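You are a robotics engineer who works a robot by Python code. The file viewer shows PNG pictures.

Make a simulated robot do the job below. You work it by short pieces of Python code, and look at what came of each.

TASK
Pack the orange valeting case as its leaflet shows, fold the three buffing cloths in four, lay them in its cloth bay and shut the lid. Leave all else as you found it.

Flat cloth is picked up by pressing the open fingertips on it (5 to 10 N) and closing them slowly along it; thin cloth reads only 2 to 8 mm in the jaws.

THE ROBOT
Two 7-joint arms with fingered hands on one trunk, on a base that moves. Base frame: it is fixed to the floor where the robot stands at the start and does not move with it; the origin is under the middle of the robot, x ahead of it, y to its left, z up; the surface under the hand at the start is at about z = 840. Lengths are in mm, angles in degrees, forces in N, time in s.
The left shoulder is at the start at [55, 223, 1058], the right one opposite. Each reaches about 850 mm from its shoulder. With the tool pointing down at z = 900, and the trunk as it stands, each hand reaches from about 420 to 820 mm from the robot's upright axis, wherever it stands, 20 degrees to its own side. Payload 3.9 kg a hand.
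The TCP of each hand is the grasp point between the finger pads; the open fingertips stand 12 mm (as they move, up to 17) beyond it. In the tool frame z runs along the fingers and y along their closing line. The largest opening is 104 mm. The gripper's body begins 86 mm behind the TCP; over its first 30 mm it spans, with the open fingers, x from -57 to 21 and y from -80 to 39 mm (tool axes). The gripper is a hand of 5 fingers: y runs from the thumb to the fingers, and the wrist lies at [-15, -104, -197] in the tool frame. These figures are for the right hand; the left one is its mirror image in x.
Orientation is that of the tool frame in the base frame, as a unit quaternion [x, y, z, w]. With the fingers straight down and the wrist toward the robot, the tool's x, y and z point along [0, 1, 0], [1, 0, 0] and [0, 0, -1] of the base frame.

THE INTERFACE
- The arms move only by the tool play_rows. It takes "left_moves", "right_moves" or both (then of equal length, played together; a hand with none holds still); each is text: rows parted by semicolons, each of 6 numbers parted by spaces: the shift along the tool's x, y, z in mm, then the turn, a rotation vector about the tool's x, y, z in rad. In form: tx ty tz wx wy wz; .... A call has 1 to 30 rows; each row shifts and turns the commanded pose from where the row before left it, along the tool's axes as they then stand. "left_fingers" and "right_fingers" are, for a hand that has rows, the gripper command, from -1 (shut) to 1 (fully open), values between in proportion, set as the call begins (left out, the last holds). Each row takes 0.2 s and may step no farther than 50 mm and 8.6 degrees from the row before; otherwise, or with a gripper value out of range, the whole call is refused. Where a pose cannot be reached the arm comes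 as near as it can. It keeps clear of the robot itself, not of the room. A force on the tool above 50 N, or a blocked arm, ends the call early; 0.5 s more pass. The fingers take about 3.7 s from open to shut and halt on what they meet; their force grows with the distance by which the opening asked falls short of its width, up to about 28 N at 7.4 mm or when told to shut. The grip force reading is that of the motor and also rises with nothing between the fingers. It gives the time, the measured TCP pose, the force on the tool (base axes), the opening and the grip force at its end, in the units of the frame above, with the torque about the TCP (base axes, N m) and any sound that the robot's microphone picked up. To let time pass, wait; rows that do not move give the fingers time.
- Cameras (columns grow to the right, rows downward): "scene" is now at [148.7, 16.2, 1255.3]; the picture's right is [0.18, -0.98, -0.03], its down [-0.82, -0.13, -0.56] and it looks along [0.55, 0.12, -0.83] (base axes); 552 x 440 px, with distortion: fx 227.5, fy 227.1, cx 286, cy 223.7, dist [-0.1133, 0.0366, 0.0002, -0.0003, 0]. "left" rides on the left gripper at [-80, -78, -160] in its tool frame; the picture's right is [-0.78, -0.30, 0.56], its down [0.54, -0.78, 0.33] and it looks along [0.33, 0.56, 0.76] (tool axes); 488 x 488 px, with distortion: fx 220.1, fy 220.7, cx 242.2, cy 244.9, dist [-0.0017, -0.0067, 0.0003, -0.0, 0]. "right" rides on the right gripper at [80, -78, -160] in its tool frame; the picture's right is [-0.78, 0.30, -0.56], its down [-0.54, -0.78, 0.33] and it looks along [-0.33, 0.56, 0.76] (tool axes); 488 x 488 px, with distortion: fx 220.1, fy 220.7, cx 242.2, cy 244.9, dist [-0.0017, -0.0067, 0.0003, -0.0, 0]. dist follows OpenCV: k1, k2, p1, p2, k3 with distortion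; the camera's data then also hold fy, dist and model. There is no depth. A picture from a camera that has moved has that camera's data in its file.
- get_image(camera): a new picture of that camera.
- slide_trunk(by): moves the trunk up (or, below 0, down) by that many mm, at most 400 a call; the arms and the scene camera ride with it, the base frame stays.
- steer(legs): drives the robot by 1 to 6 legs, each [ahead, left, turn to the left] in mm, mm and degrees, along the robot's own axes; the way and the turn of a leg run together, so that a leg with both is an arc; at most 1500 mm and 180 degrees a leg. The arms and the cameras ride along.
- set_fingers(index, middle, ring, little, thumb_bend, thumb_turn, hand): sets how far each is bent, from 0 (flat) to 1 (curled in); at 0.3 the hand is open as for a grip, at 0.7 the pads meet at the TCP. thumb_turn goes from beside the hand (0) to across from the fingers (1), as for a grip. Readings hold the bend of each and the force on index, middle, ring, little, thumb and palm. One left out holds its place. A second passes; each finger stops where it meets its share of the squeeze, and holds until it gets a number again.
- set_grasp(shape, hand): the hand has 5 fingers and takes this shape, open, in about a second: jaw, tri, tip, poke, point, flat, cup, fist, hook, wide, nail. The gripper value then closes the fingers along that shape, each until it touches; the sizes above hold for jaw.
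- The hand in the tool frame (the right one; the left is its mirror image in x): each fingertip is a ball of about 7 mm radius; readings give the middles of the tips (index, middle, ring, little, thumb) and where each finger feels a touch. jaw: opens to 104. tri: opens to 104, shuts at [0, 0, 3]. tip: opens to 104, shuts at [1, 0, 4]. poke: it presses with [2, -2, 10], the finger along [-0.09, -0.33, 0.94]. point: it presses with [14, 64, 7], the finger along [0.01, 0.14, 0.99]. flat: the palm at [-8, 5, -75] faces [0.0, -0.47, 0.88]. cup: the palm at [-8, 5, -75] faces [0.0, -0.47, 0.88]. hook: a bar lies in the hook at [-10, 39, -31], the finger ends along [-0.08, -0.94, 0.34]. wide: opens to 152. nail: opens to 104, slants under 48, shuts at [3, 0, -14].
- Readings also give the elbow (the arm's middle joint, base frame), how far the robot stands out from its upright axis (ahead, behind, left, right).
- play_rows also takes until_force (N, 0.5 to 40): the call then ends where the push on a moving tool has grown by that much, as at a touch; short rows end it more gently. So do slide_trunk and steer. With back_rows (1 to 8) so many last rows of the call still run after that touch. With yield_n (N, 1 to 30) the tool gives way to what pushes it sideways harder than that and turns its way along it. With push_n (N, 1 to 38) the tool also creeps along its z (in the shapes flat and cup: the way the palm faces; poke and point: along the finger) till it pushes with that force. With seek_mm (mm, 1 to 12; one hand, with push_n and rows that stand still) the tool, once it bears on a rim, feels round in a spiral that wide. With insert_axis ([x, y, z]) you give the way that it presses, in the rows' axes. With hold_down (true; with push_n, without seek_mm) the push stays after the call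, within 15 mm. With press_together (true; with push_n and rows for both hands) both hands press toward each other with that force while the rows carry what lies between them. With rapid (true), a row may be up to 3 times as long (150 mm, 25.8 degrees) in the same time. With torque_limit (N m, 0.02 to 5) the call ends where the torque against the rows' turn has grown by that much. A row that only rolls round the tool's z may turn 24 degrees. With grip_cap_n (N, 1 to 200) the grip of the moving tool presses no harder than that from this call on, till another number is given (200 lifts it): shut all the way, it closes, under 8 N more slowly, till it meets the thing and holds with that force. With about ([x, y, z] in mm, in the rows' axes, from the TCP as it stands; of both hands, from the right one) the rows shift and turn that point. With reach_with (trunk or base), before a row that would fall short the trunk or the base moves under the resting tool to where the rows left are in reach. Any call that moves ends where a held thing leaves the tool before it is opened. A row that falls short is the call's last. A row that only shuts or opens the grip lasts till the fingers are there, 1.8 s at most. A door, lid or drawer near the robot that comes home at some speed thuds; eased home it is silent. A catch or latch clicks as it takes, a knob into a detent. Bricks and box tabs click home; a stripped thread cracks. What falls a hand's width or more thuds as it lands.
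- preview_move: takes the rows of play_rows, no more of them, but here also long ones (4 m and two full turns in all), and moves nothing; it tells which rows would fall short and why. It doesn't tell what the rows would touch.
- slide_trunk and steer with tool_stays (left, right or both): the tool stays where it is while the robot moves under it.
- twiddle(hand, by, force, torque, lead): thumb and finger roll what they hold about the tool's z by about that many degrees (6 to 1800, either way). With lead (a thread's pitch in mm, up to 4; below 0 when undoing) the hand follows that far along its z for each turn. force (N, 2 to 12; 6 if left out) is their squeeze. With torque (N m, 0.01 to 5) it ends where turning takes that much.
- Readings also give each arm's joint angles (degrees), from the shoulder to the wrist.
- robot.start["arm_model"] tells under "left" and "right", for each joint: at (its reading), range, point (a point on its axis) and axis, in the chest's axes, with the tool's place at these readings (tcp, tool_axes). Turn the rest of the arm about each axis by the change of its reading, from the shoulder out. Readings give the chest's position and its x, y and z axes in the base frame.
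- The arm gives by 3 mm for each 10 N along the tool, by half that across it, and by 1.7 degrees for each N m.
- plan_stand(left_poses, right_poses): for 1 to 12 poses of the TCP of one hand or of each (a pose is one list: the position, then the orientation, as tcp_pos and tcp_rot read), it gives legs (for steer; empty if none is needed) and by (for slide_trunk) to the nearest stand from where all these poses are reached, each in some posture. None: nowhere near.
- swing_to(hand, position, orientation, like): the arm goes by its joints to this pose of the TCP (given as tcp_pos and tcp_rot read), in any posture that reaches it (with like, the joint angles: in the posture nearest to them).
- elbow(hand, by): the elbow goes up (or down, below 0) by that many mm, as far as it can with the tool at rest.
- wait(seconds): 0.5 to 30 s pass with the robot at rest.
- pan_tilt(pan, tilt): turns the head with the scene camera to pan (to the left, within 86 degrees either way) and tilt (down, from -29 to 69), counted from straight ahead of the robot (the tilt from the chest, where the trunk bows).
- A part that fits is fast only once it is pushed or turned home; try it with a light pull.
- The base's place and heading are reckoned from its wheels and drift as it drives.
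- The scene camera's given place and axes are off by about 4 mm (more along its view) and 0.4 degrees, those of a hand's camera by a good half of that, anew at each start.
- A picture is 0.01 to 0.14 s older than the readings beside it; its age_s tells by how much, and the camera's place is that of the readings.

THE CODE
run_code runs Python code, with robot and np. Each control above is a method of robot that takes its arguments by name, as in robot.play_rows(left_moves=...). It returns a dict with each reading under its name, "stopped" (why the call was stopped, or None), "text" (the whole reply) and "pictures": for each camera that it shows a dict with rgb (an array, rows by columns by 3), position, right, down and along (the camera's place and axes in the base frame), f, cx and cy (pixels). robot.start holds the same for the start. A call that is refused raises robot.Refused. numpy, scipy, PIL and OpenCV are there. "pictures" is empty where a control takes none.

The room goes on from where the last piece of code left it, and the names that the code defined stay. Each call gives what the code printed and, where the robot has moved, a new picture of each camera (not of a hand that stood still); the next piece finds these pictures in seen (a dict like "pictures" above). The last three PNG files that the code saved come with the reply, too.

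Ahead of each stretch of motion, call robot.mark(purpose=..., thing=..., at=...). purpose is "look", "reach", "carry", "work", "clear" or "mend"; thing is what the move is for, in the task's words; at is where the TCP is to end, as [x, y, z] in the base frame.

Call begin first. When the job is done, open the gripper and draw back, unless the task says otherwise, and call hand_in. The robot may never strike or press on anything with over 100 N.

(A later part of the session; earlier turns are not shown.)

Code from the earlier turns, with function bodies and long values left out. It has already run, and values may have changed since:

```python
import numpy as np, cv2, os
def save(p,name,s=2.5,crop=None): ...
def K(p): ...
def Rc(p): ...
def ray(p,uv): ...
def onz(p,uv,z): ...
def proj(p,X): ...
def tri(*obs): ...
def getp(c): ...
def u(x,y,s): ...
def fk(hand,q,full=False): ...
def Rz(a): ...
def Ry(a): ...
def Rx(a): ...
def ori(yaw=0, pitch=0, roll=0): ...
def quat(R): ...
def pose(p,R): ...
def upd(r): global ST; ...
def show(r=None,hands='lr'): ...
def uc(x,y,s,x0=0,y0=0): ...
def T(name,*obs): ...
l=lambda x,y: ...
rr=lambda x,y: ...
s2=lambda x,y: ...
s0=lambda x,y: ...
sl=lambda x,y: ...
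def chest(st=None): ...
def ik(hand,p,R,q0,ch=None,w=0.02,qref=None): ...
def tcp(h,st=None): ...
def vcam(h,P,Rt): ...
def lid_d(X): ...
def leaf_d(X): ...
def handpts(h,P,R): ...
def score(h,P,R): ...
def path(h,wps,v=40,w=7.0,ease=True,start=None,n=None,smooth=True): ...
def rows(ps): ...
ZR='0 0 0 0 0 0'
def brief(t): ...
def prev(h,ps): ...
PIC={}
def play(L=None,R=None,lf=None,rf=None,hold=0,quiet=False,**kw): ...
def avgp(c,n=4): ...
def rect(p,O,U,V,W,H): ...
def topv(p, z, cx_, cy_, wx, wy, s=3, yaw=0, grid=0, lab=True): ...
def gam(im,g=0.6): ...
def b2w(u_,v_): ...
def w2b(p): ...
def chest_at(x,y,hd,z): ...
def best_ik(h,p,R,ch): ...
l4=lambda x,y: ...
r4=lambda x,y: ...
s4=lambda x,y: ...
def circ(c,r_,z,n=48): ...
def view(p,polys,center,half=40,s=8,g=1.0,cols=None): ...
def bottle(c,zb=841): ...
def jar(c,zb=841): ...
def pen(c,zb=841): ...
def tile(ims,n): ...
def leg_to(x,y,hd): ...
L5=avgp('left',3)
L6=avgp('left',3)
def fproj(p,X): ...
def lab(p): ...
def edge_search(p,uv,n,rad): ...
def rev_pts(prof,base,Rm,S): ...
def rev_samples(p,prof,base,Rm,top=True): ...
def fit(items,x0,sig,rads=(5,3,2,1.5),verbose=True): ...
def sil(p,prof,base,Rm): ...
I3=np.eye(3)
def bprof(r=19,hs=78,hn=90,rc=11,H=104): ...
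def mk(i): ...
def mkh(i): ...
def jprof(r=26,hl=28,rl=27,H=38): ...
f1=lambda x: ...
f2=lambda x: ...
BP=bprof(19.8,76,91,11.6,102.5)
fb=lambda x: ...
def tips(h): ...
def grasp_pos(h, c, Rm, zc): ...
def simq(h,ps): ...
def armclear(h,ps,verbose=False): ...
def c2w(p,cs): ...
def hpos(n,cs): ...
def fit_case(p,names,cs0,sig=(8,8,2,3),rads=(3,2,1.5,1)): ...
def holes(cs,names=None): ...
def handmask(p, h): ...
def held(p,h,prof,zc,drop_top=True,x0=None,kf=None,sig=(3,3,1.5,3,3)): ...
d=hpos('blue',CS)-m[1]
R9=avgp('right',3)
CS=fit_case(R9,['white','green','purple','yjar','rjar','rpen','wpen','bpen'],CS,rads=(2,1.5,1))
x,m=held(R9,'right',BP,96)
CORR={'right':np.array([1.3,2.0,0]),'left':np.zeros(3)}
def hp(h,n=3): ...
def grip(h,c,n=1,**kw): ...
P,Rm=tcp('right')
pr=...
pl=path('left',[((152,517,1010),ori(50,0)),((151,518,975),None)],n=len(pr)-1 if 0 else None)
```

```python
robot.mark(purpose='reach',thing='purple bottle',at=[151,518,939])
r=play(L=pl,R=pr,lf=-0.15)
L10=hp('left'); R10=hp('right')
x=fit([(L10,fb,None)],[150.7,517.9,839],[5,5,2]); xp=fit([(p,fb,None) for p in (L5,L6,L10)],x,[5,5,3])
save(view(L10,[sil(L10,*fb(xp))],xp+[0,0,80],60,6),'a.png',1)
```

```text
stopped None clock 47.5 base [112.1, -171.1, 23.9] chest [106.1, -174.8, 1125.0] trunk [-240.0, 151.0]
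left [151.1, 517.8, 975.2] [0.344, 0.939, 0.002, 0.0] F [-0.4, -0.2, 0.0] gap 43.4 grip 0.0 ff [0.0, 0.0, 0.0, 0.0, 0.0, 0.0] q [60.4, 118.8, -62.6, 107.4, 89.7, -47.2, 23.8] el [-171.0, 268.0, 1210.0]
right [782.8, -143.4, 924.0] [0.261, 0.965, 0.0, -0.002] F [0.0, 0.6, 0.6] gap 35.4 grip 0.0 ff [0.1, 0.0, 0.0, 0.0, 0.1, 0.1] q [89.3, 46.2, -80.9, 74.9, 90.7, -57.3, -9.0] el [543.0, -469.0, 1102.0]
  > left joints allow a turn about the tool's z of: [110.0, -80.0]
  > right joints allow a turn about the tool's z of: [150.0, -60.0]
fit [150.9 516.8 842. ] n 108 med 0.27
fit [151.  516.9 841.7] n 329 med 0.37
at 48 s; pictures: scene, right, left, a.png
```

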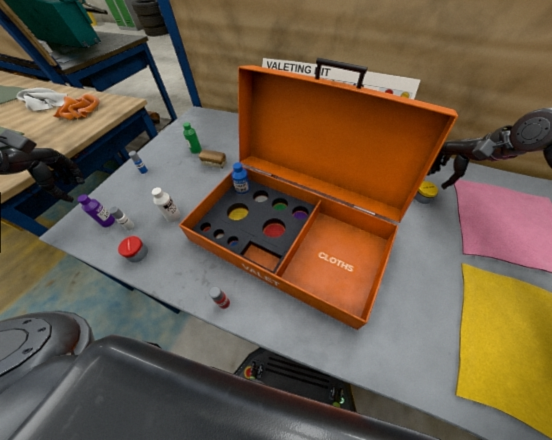

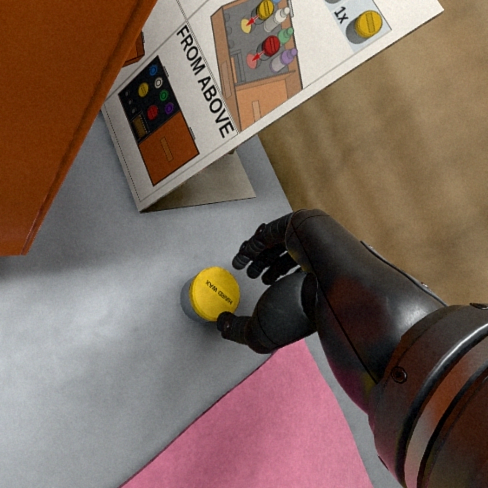

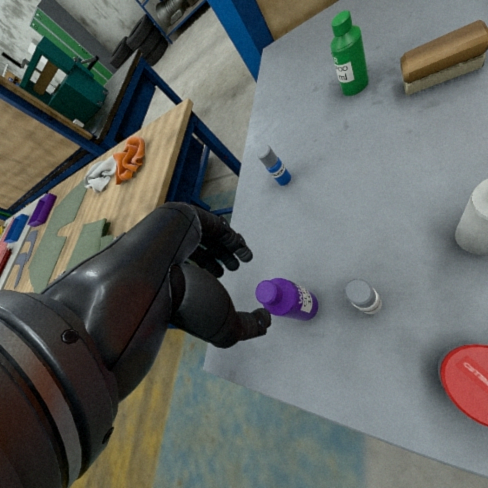

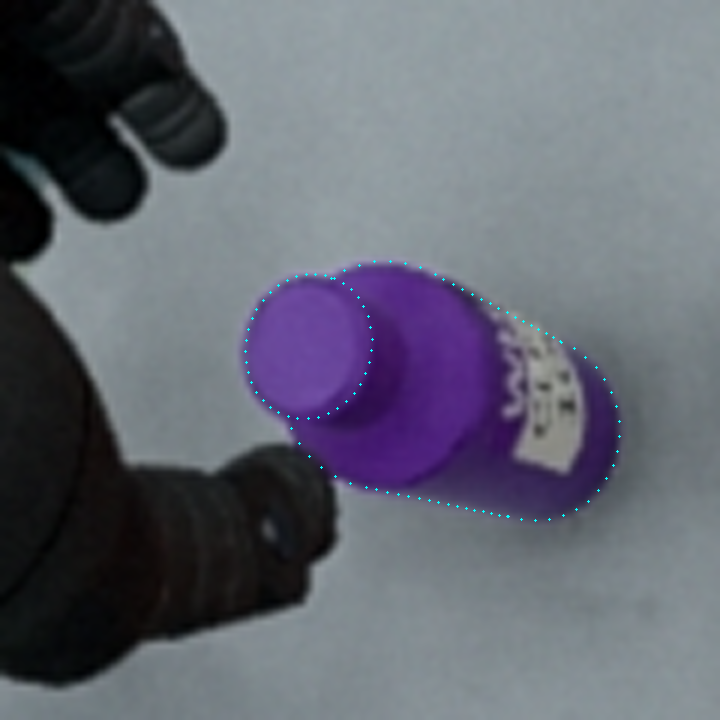

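```python
def pick(h,c,Rm,zc,cap=12,f=None):
    g=grasp_pos(h,c,Rm,zc); k={('lf' if h=='left' else 'rf'):f} if f is not None else {}
    r=play(**{h[0].upper():path(h,[(g,Rm)],v=15)},quiet=True,**k); P,_=tcp(h); e=g-P; print('reach err',e.round(1),r['stopped'] or '')
    e=tcp(h)[1].T@e if np.linalg.norm(e)>0.8 else np.zeros(3)
    r=upd(robot.play_rows(**{h+'_moves':'%.2f %.2f %.2f 0 0 0;'%tuple(e)+';'.join([ZR]*4),h+'_fingers':-1},grip_cap_n=cap))
    print(h,tcp(h)[0],'gap',r[h+'_finger_gap'],'grip',r[h+'_grip_force'],'ff',r[h+'_finger forces'],'F',r[h+'_force'],'touch',r.get(h+'_touch'),r['stopped'] or '')
    return r
r=pick('left',xp[:2],ori(50,0),936)
P,Rm=tcp('left'); hpz=hpos('purple',CS)+[0.2,2.4,0]
ps=path('left',[(P+[3,-3,45],None),((215,450,1058),ori(38,0)),((370,240,1060),ori(15,0)),((hpz[0]-12,hpz[1]+8,1030),ori(8,0)),((hpz[0],hpz[1],980),ori(8,0))],v=45)
print(len(ps),prev('left',ps).split('\n')[0],armclear('left',ps))
```

```text
reach err [ 0.7 -0.2  0.2] 
left [151.6 515.4 940. ] gap 16.2 grip 11.6 ff [5.2, 3.1, 0.0, 0.1, 9.4, 0.0] F [-0.2, -0.2, 0.0] touch [[-3.8, 11.3, 4.5], [9.4, 11.5, 3.7], None, None, [-0.6, -11.0, 3.0]] 
18 every row is in reach [(462, 1207, 0), (465, 1209, 0), (468, 1212, 0), (457, 1211, 0), (437, 1206, 0), (410, 1200, 0), (383, 1189, 0), (359, 1169, 0), (336, 1133, 0), (317, 1104, 0), (299, 1087, 0), (280, 1080, 0), (260, 1076, 0), (238, 1073, 0), (216, 1070, 0), (190, 1060, 0), (177, 1044, 0), (172, 1037, 0)]
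at 52 s; pictures: scene, left
```

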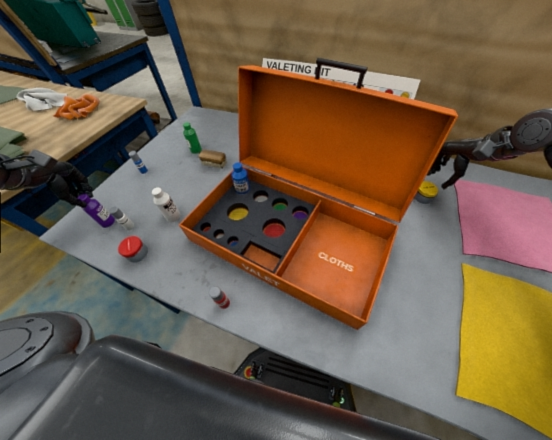

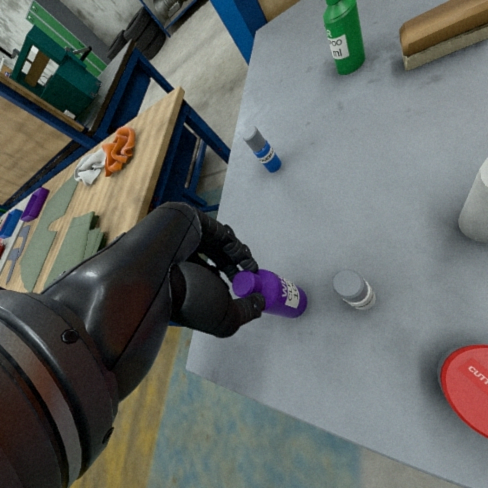

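```python
ps=path('left',[(P+[1,-1,75],None),((215,450,1060),ori(38,0)),((370,240,1060),ori(15,0)),((hpz[0]-12,hpz[1]+8,1030),ori(8,0)),((hpz[0],hpz[1],982),ori(8,0))],v=45)
robot.mark(purpose='carry',thing='purple bottle',at=[497,96,947])
r=play(L=ps)
def measure(h,name,prof,zc,vis,cs=None,n=3,half=110,s=5,**kw):
    p=hp(h,n); 
    vis=[k for k in vis if (lambda q:8<q[0]<480 and 8<q[1]<480)(fproj(p,hpos(k,CS))[0])]
    cs=fit_case(p,vis,CS if cs is None else cs); x,m=held(p,h,prof,zc,**kw)
    e=hpos(name,cs)-m[1]; print(vis,'err',e.round(1))
    save(view(p,holes(cs)+[sil(p,*m)],m[1],half,s,g=0.6),'a.png',1)
    return p,cs,x,m,e
p,cs,x,m,e=measure('left','purple',BP,96,['rjar','bpen','wpen','rpen'],half=150,s=4)
```

```text
stopped None clock 56.3 base [112.2, -171.1, 23.9] chest [108.5, -175.6, 1125.2] trunk [-240.0, 151.0]
left [497.2, 96.4, 983.6] [0.658, 0.753, 0.001, 0.002] F [-0.2, -0.1, -0.7] gap 15.0 grip 11.8 ff [5.9, 4.2, 0.0, 0.0, 9.8, 0.0] q [77.9, 36.0, -58.3, 121.0, 55.5, -95.9, 55.4] el [222.0, 316.0, 1053.0]
  > left_touch: [[-2.6, 11.4, 4.0], [9.3, 10.8, 4.8], -, -, [-0.2, -10.0, 3.5]]
  > left joints allow a turn about the tool's z of: [210.0, -140.0]
fit [  3.5  -2.1  -0.5 869.4] n 44 med 0.07
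fit [495.5  96.1 984.6  -0.3  -0.3] n 77 med 0.22
grip in tool [-0.1 -1.7 -1. ] foot [496.   95.6 888.6]
['rjar'] err [ -0.   -0.8 -19.2]
at 56 s; pictures: scene, left, a.png
```

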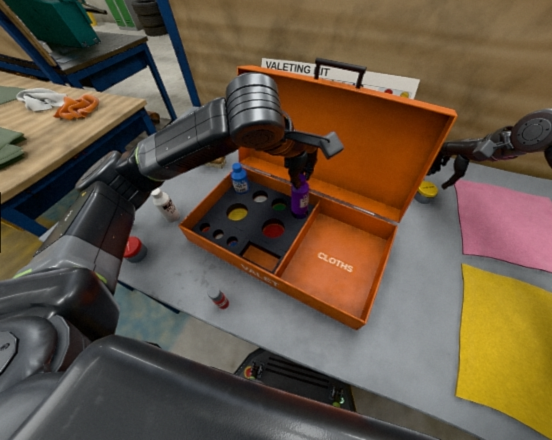

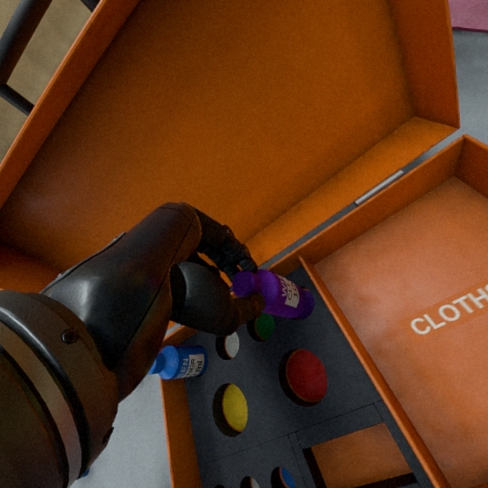

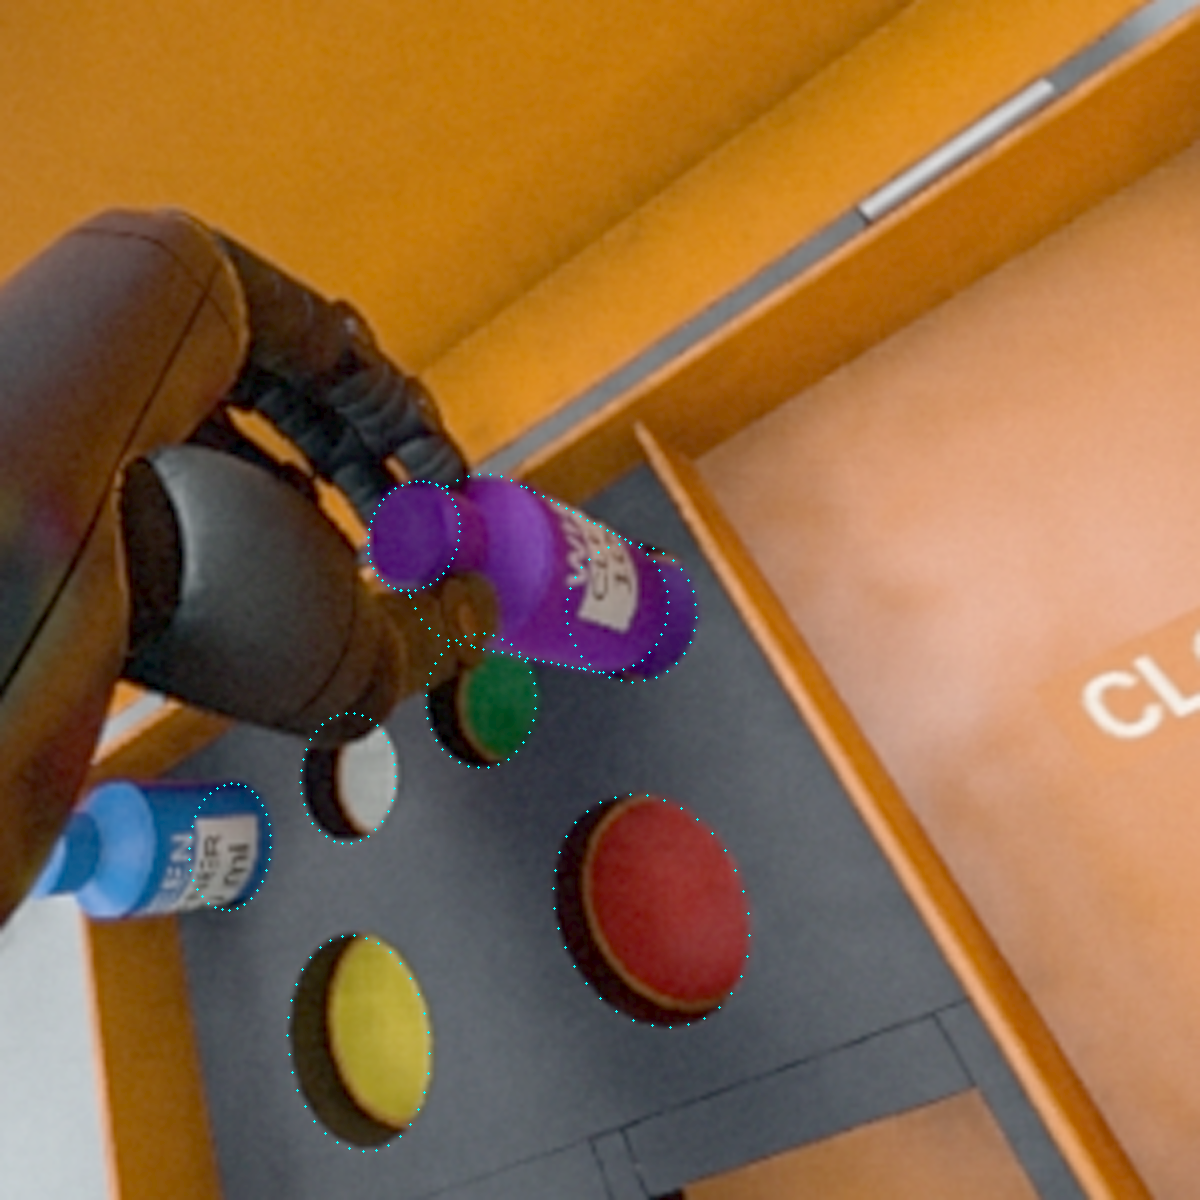

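```python
CORR['left']=np.array([1.5,1.7,3.0])
p,cs,x,m,e=measure('left','purple',BP,96,['rjar','yjar','green','white'],half=150,s=4)
def insert(h,e,foot,zfoam=868,depth=21,f=4):
    P,Rm=tcp(h); d1=foot[2]-(zfoam+4)
    a=P+[e[0],e[1],-max(d1,0)*0.75]; b=P+[e[0],e[1],zfoam-depth-6-foot[2]]
    ps=path(h,[(a,None)],n=2,ease=False); ps+=path(h,[(b,None)],v=4.5,ease=False,start=ps[-1])[1:]
    r=play(**{h[0].upper():ps},until_force=f,quiet=True); Pn,_=tcp(h)
    print('stopped:',(r['stopped'] or '')[:30],'| foot z',round(foot[2]+Pn[2]-P[2],1),'tcp',Pn,'F',r[h+'_force'],'el',r[h+'_elbow']); return foot[2]+Pn[2]-P[2]
if np.linalg.norm(e[:2])<3: z=insert('left',e,m[1])
```

```text
fit [  5.3  -0.1  -0.8 865.2] n 164 med 0.13
fit [497.3  98.2 980.9  -0.4  -0.2] n 77 med 0.19
grip in tool [1.8 0.3 2.7] foot [497.7  97.5 884.9]
['rjar', 'yjar', 'green', 'white'] err [ -0.3  -1.  -19.7]
stopped: stopped in row 10 (left hand): | foot z 848.0 tcp [497.   95.  946.7] F [0.0, 0.0, 0.7] el [213.0, 316.0, 1032.0]
at 59 s; pictures: scene, left, a.png
```

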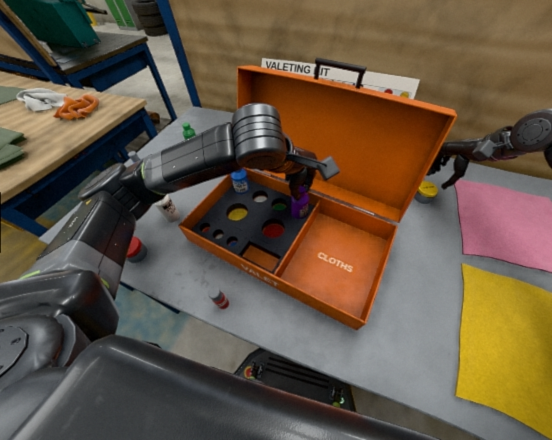

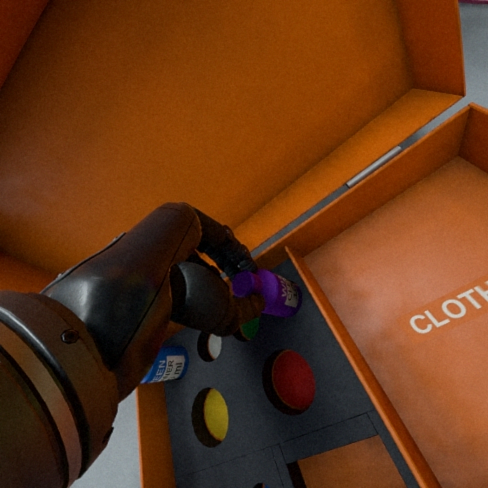

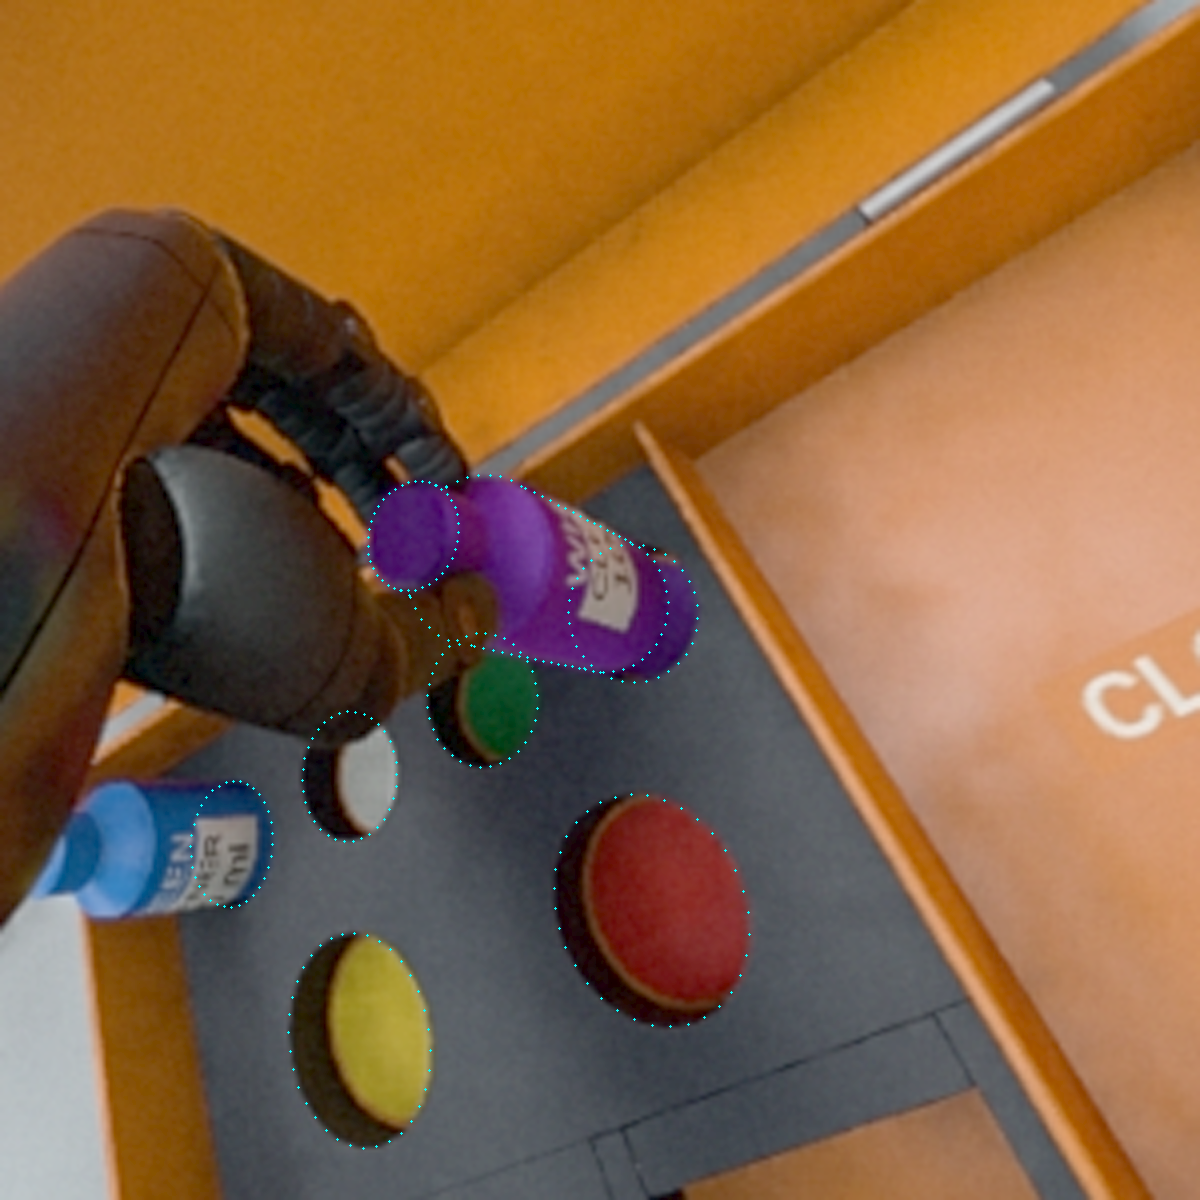

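```python
CS=cs
robot.mark(purpose='clear',thing='purple bottle',at=[495,98,990])
grip('left',-0.2)
P,Rm=tcp('left'); Rw=ori(18,0)
robot.mark(purpose='reach',thing='white bottle',at=[288,375,940])
ps=path('left',[(P+[-1,0,35],None),((410,215,1010),ori(10,0)),((305,360,1000),Rw),((288,376,972),Rw)],v=45)
print(prev('left',ps).split('\n')[0],armclear('left',ps))
r=play(L=ps)
p=hp('left'); xw=fit([(p,fb,None)],[288,376,839],[5,5,1])
save(view(p,[sil(p,*fb(xw))],xw+[0,0,80],60,6),'a.png',1)
```

```text
left gap 39.3 grip 0.2 ff [0.0, 0.1, 0.1, 0.0, 0.1, 0.0] F [-0.2, 0.0, 0.1] touch None t 60.5 
every row is in reach [(164, 1032, 0), (169, 1041, 0), (185, 1057, 0), (203, 1062, 0), (219, 1067, 0), (235, 1073, 0), (250, 1082, 0), (265, 1095, 0), (280, 1113, 0), (299, 1132, 0), (322, 1150, 0), (331, 1160, 0), (333, 1163, 0)]
stopped None clock 64.1 base [112.1, -171.1, 23.9] chest [106.7, -175.0, 1124.9] trunk [-241.0, 151.0]
left [287.2, 374.5, 971.4] [0.588, 0.809, -0.001, 0.0] F [-0.3, 0.0, 0.2] gap 39.3 grip 0.1 ff [0.0, 0.0, 0.1, 0.1, 0.1, 0.0] q [59.4, 103.5, -50.8, 121.9, 88.0, -54.3, 18.7] el [-118.0, 321.0, 1168.0]
  > left joints allow a turn about the tool's z of: [190.0, -70.0]
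fit [285.5 376.5 840.7] n 109 med 0.22
at 64 s; pictures: scene, left, a.png
```

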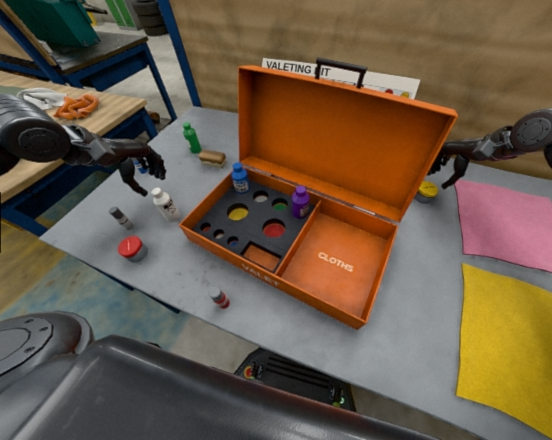

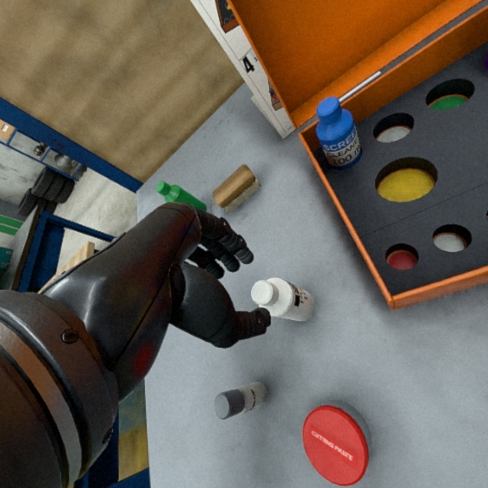

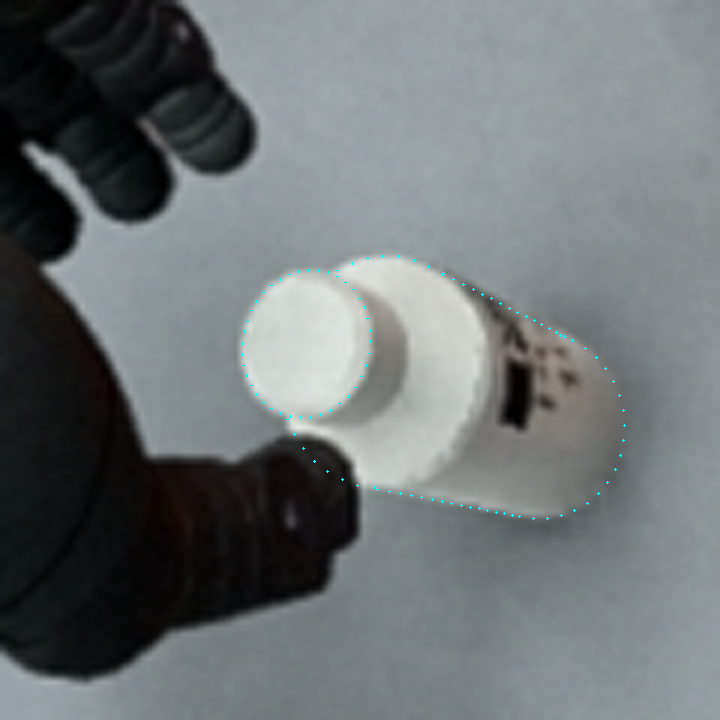

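```python
r=pick('left',xw[:2],Rw,936)
assert r['left_grip_force']>8 and r['left_finger_gap']>10
P,Rm=tcp('left'); hz=hpos('white',CS); Rp=ori(-10,0)
ps=path('left',[(P+[2,-2,60],None),((335,305,1035),ori(8,0)),((430,225,1025),ori(-6,0)),((hz[0]-0.5,hz[1]-1.5,980),Rp)],v=45)
robot.mark(purpose='carry',thing='white bottle',at=[475,215,947])
print(prev('left',ps).split('\n')[0])
r=play(L=ps)
p,cs,x,m,e=measure('left','white',BP,96,['rjar','yjar','green'],half=150,s=4)
```

```text
reach err [-0.2  0.1  0.4] 
left [285.7 374.7 939.8] gap 12.4 grip 11.0 ff [7.7, 2.4, 0.0, 0.0, 10.5, 0.0] F [-0.3, -0.1, 0.5] touch [[-5.1, 9.1, 4.8], [8.2, 9.4, 4.5], None, None, [1.4, -12.1, 2.9]] 
every row is in reach
stopped None clock 71.0 base [112.2, -171.1, 23.9] chest [108.3, -175.1, 1124.8] trunk [-241.0, 151.0]
left [475.7, 214.7, 980.9] [0.764, 0.645, 0.003, 0.001] F [-0.1, 0.1, -1.1] gap 13.3 grip 11.9 ff [9.0, 3.2, 0.0, 0.0, 11.8, 0.0] q [69.3, 53.8, -46.1, 112.8, 72.9, -80.7, 16.5] el [123.0, 355.0, 1046.0]
  > left_touch: [[-4.4, 10.3, 3.6], [8.2, 10.2, 4.1], -, -, [1.1, -10.9, 2.7]]
  > left joints allow a turn about the tool's z of: [180.0, -170.0]
fit [  4.8  -0.7  -0.7 867.3] n 124 med 0.15
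fit [474.2 216.2 979.7   1.1   0.4] n 76 med 0.16
grip in tool [ 1.2 -1.7  1.2] foot [473.6 218.  883.7]
['rjar', 'yjar', 'green'] err [  2.   -3.8 -16.4]
at 71 s; pictures: scene, left, a.png
```

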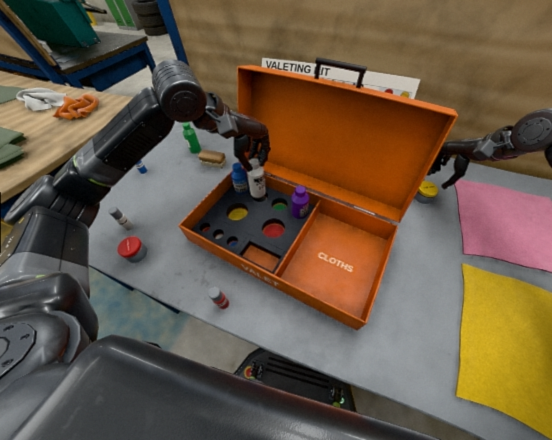

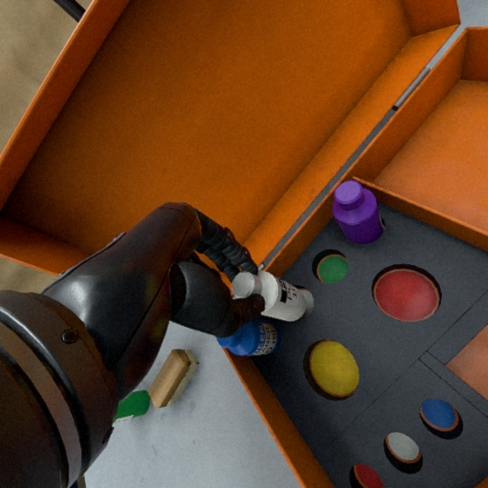

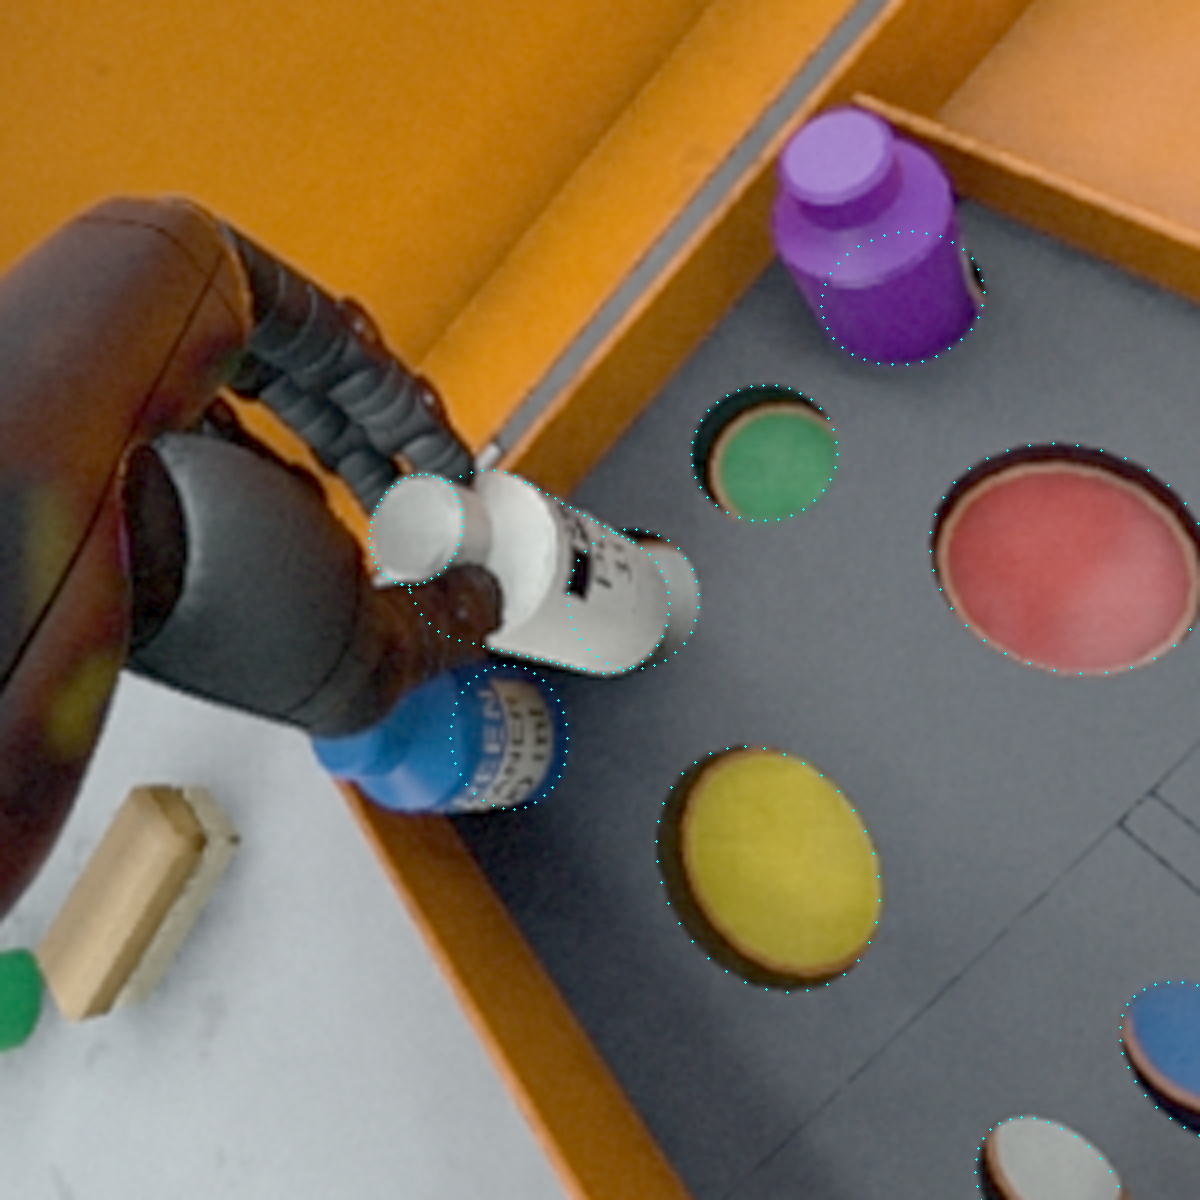

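```python
CS=cs
z=insert('left',e,m[1])
assert z<851
robot.mark(purpose='clear',thing='white bottle',at=[475,213,990])
grip('left',-0.2)
P,Rm=tcp('left'); Rg=ori(40,0)
robot.mark(purpose='reach',thing='green bottle',at=[517,572,940])
ps=path('left',[(P+[-3,0,35],None),((440,300,1005),ori(10,0)),((470,470,1000),ori(33,0)),((516,571,972),Rg)],v=45)
print(prev('left',ps).split('\n')[0],armclear('left',ps),[round(lid_d(handpts('left',*p)).min()) for p in ps])
```

```text
stopped: stopped in row 10 (left hand): | foot z 849.4 tcp [478.1 210.8 946.6] F [-0.6, 0.0, -0.5] el [116.0, 353.0, 1031.9]
left gap 41.5 grip 0.1 ff [0.0, 0.0, 0.1, 0.1, 0.1, 0.0] F [-0.1, 0.0, -0.2] touch None t 75.0 
every row is in reach [(152, 1032, 0), (158, 1039, 0), (176, 1052, 0), (188, 1060, 0), (195, 1065, 0), (195, 1069, 0), (190, 1070, 0), (187, 1071, 0), (188, 1071, 0), (194, 1073, 0), (204, 1076, 0), (215, 1081, 0), (226, 1088, 0), (231, 1094, 0)] [0, 0, 0, 11, 19, 17, 27, 70, 106, 97, 91, 100, 114, 122]
at 75 s; pictures: scene, left
```

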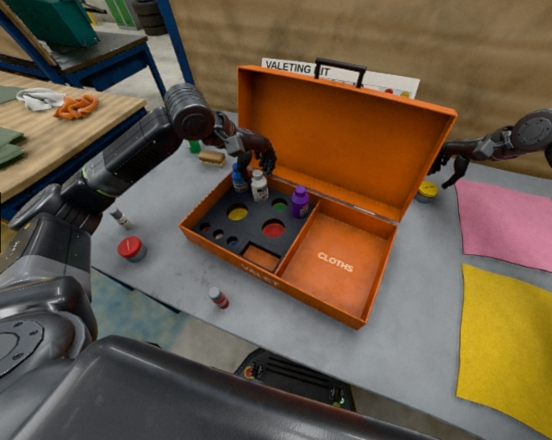

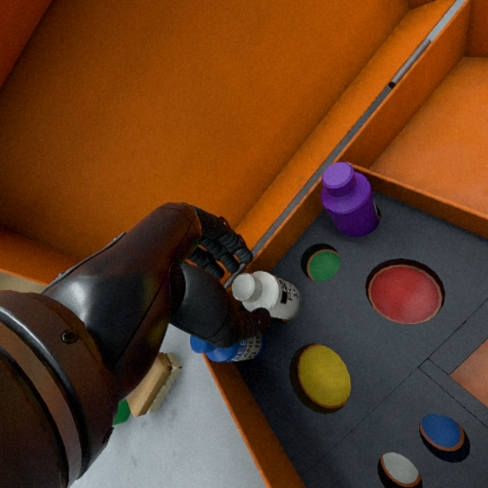

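```python
ps=path('left',[(P+[-3,0,35],None),((428,290,1005),ori(10,0)),((460,470,1000),ori(33,0)),((516,571,972),Rg)],v=45)
r=play(L=ps)
p=hp('left'); xg=fit([(p,fb,None)],[517,572,839],[5,5,1]); LG=p
save(view(p,[sil(p,*fb(xg))],xg+[0,0,80],60,6),'a.png',1)
```

```text
stopped None clock 78.7 base [112.1, -171.1, 23.9] chest [108.3, -174.5, 1125.7] trunk [-240.0, 151.0]
left [516.9, 571.3, 972.0] [0.426, 0.905, 0.0, -0.001] F [-0.3, 0.0, 0.1] gap 41.7 grip 0.1 ff [0.1, 0.0, 0.0, 0.0, 0.0, 0.0] q [84.3, 43.1, -45.8, 42.0, 52.1, -70.6, 6.2] el [191.0, 339.0, 1091.0]
  > left joints allow a turn about the tool's z of: [20.0, -60.0]
fit [511.9 571.4 839.5] n 108 med 0.23
at 79 s; pictures: scene, left, a.png
```

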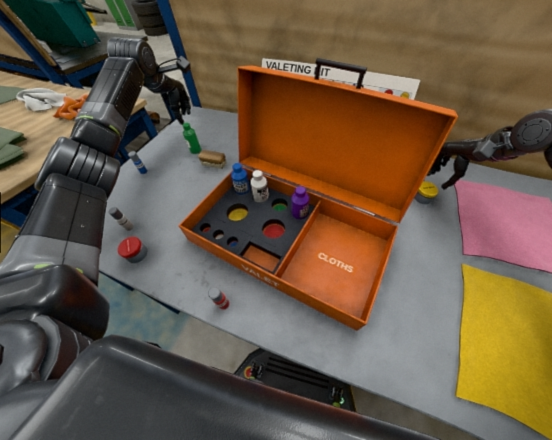

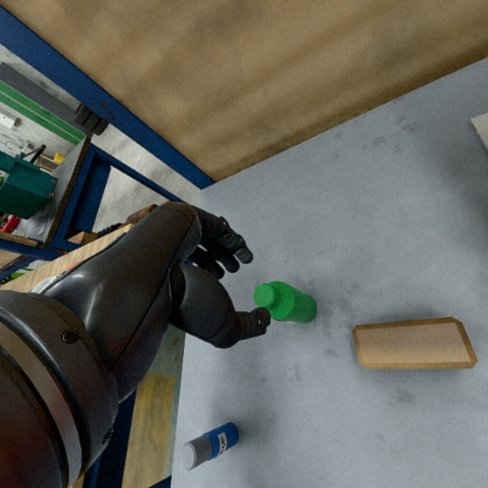

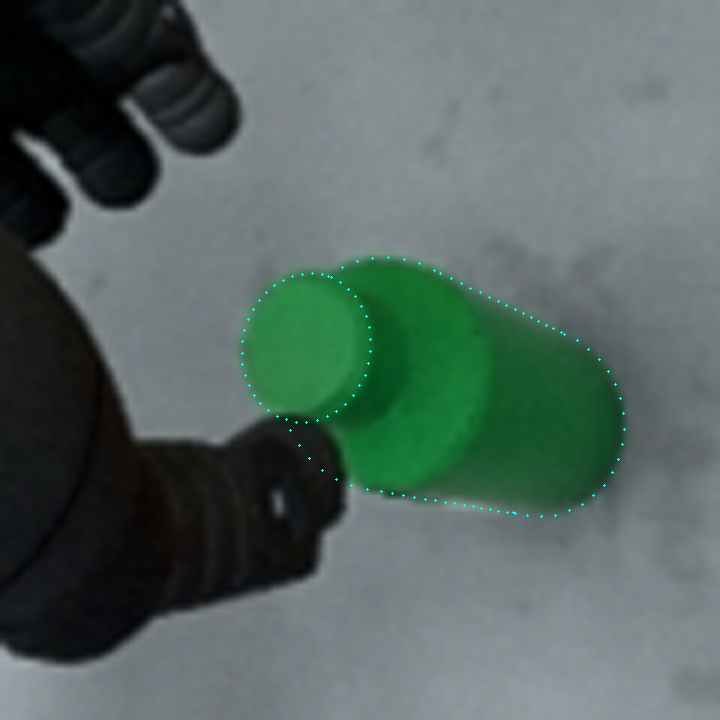

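```python
r=pick('left',xg[:2],Rg,936)
assert r['left_grip_force']>8 and r['left_finger_gap']>10
P,Rm=tcp('left'); hz=hpos('green',CS); Rp=ori(-8,0)
ps=path('left',[(P+[-3,-4,50],None),((440,440,1030),ori(27,0)),((392,280,1040),ori(5,0)),((425,160,1020),ori(-5,0)),((hz[0]+0.5,hz[1]-2.5,981),Rp)],v=45)
robot.mark(purpose='carry',thing='green bottle',at=[486,154,947])
print(prev('left',ps).split('\n')[0])
r=play(L=ps)
p,cs,x,m,e=measure('left','green',BP,96,['rjar','yjar','bpen','wpen'],half=150,s=4)
```

```text
reach err [-0.8  0.4  0.2] 
left [512.4 569.6 939.4] gap 18.4 grip 8.6 ff [4.0, 3.6, 0.0, 0.1, 7.1, 0.1] F [-0.7, -0.1, 0.0] touch [[-3.3, 11.8, 2.9], [6.9, 9.5, 3.6], None, None, [-1.4, -11.7, 3.0]] 
every row is in reach
stopped None clock 86.8 base [112.2, -171.1, 23.9] chest [108.7, -175.2, 1123.8] trunk [-240.0, 151.0]
left [488.6, 152.6, 981.9] [0.752, 0.659, 0.001, -0.001] F [-0.7, -0.2, -0.9] gap 15.6 grip 11.8 ff [6.0, 4.3, 0.1, 0.0, 9.5, 0.1] q [72.0, 45.4, -49.5, 116.9, 66.3, -86.0, 28.8] el [169.0, 340.0, 1040.0]
  > left_touch: [[-4.1, 11.8, 3.7], [7.4, 11.3, 4.6], -, -, [-1.2, -10.4, 2.9]]
  > left joints allow a turn about the tool's z of: [190.0, -160.0]
fit [  4.7  -0.9  -0.6 866.5] n 115 med 0.2
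fit [488.8 152.2 978.2   1.2   0.8] n 79 med 0.17
grip in tool [-0.4  0.3  3.7] foot [487.5 154.2 882.2]
['rjar', 'yjar', 'bpen'] err [ -1.2   0.7 -15.7]
at 87 s; pictures: scene, left, a.png
```

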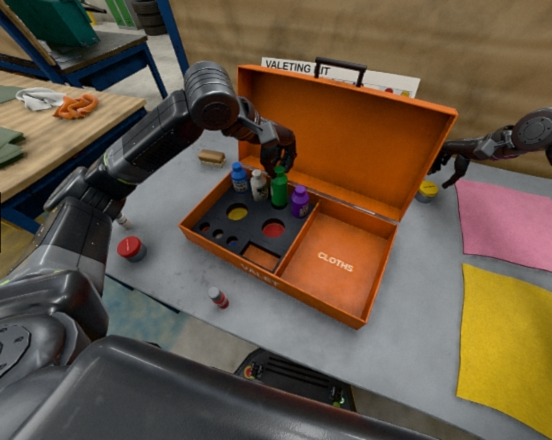

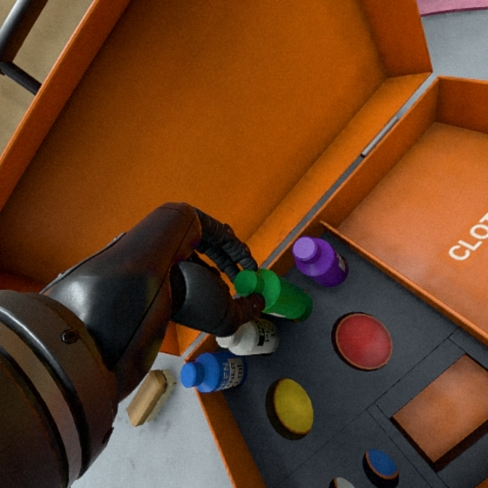

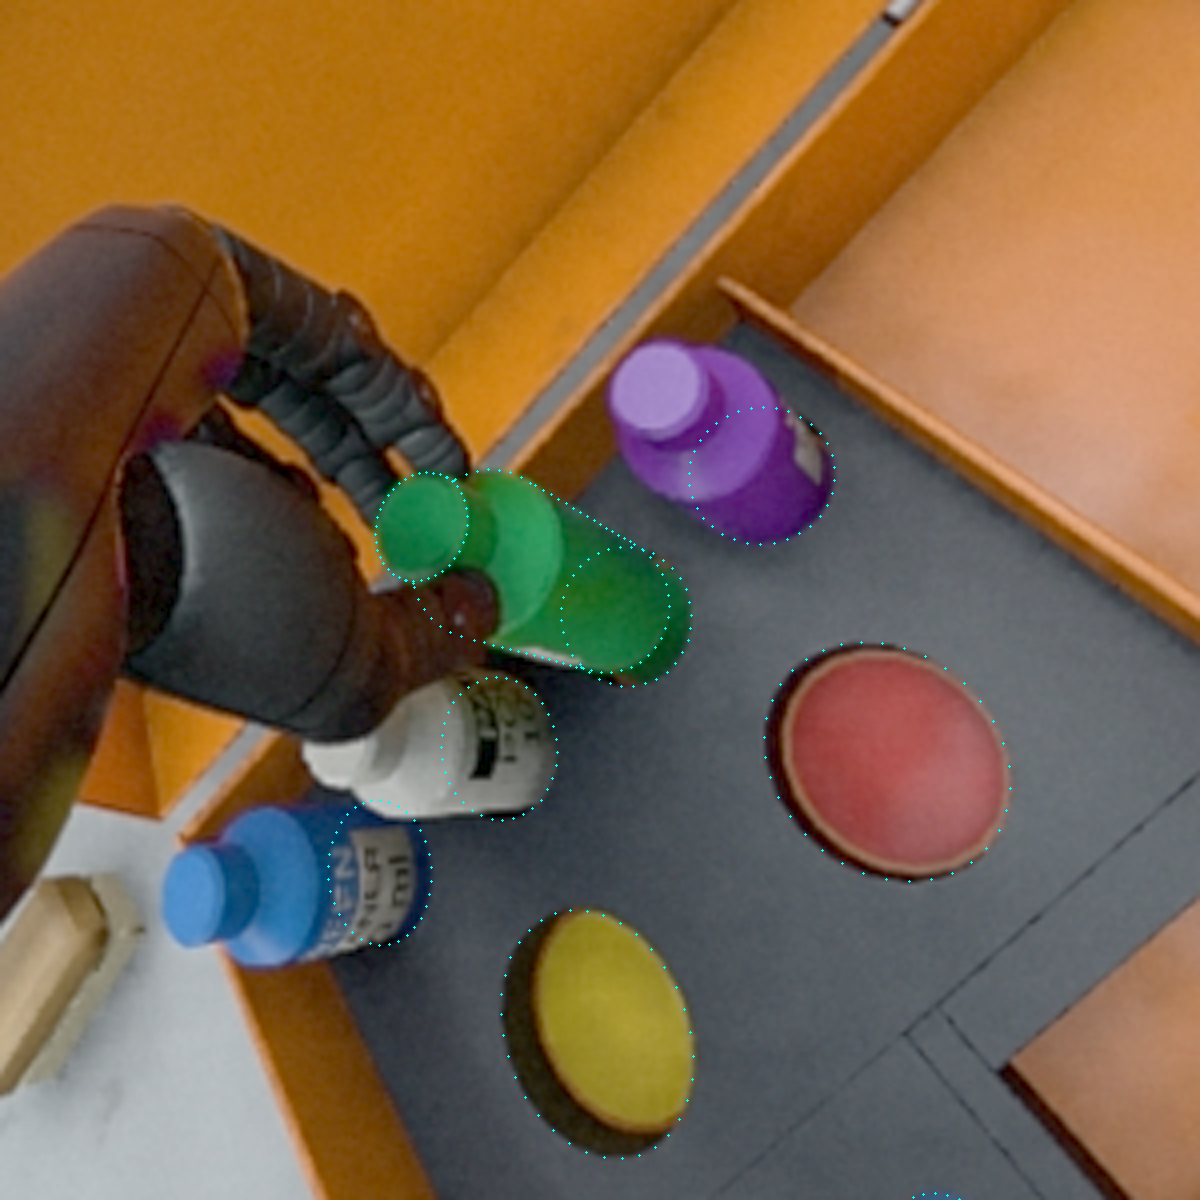

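```python
CS=cs
z=insert('left',e,m[1])
assert z<851
robot.mark(purpose='clear',thing='green bottle',at=[485,153,990])
grip('left',-0.25)
JP=[(0,26.4),(26,26.4),(26.01,27.5),(38,27.5)]
fj=lambda x:(JP,np.array(x[:3]),I3)
p=hp('right'); 
tuv=fproj(p,tips('right'))
xy=fit([(p,lambda x:(jprof(*x[3:]),np.array(x[:3]),I3),lambda S,uv:(np.linalg.norm(uv-tuv[4]-[4,6],axis=1)>17)&(np.linalg.norm(uv-tuv[0]-[0,3],axis=1)>10))],[785,-140,839,26.4,26,27.5,38],[5,5,.5,1,3,1,2])
save(view(p,[sil(p,jprof(*xy[3:]),xy[:3],I3)],xy[:3]+[0,0,20],45,9),'a.png',1)
P,Rm=tcp('left'); Rj=ori(-10,0)
pl=path('left',[(P+[-3,0,35],None),((390,225,1000),None),((230,330,975),Rj),((157,350,920),Rj)],v=45)
print(prev('left',pl).split('\n')[0],armclear('left',pl,True))
```

```text
stopped: stopped in row 10 (left hand): | foot z 846.9 tcp [487.4 153.  946.6] F [-0.4, 0.2, -0.2] el [156.0, 340.0, 1023.0]
left gap 37.7 grip 0.0 ff [0.1, 0.0, 0.1, 0.0, 0.0, 0.1] F [-0.5, -0.1, 0.0] touch None t 90.8 
fit [ 785.9 -138.6  839.    26.4   27.    27.5   38.8] n 72 med 0.12
[ 67.  47. -51. 118.  63. -82.  28.] 0.0 [ 156.  338. 1023.]
[ 69.  46. -50. 118.  65. -84.  28.] 0.0 [ 162.  339. 1032.]
[ 71.  50. -47. 120.  70. -86.  28.] 0.0 [ 145.  349. 1046.]
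[ 69.  58. -43. 123.  75. -84.  25.] 0.0 [ 100.  360. 1054.]
[ 66.  67. -40. 125.  81. -80.  20.] 0.0 [  49.  366. 1068.]
[ 62.  78. -38. 127.  88. -74.  15.] 0.0 [  -8.  364. 1092.]
[ 60.  90. -40. 127.  96. -65.   6.] 0.0 [ -63.  349. 1128.]
[ 61. 101. -46. 126. 105. -58.  -6.] 0.0 [-107.  326. 1160.]
[ 64. 109. -54. 125. 113. -54. -19.] 0.0 [-140.  301. 1179.]
[ 67. 116. -62. 124. 119. -52. -30.] 0.0 [-167.  276. 1188.]
[ 70. 120. -71. 123. 122. -50. -40.] 0.0 [-187.  255. 1190.]
[ 72. 123. -77. 122. 123. -49. -46.] 0.0 [-197.  244. 1189.]
[ 72. 124. -80. 122. 124. -48. -49.] 0.0 [-200.  239. 1188.]
every row is in reach [(155, 1023, 0), (161, 1032, 0), (186, 1046, 0), (214, 1054, 0), (241, 1068, 0), (268, 1092, 0), (295, 1128, 0), (325, 1160, 0), (357, 1179, 0), (391, 1188, 0), (419, 1190, 0), (435, 1189, 0), (441, 1188, 0)]
at 91 s; pictures: scene, left, a.png
```

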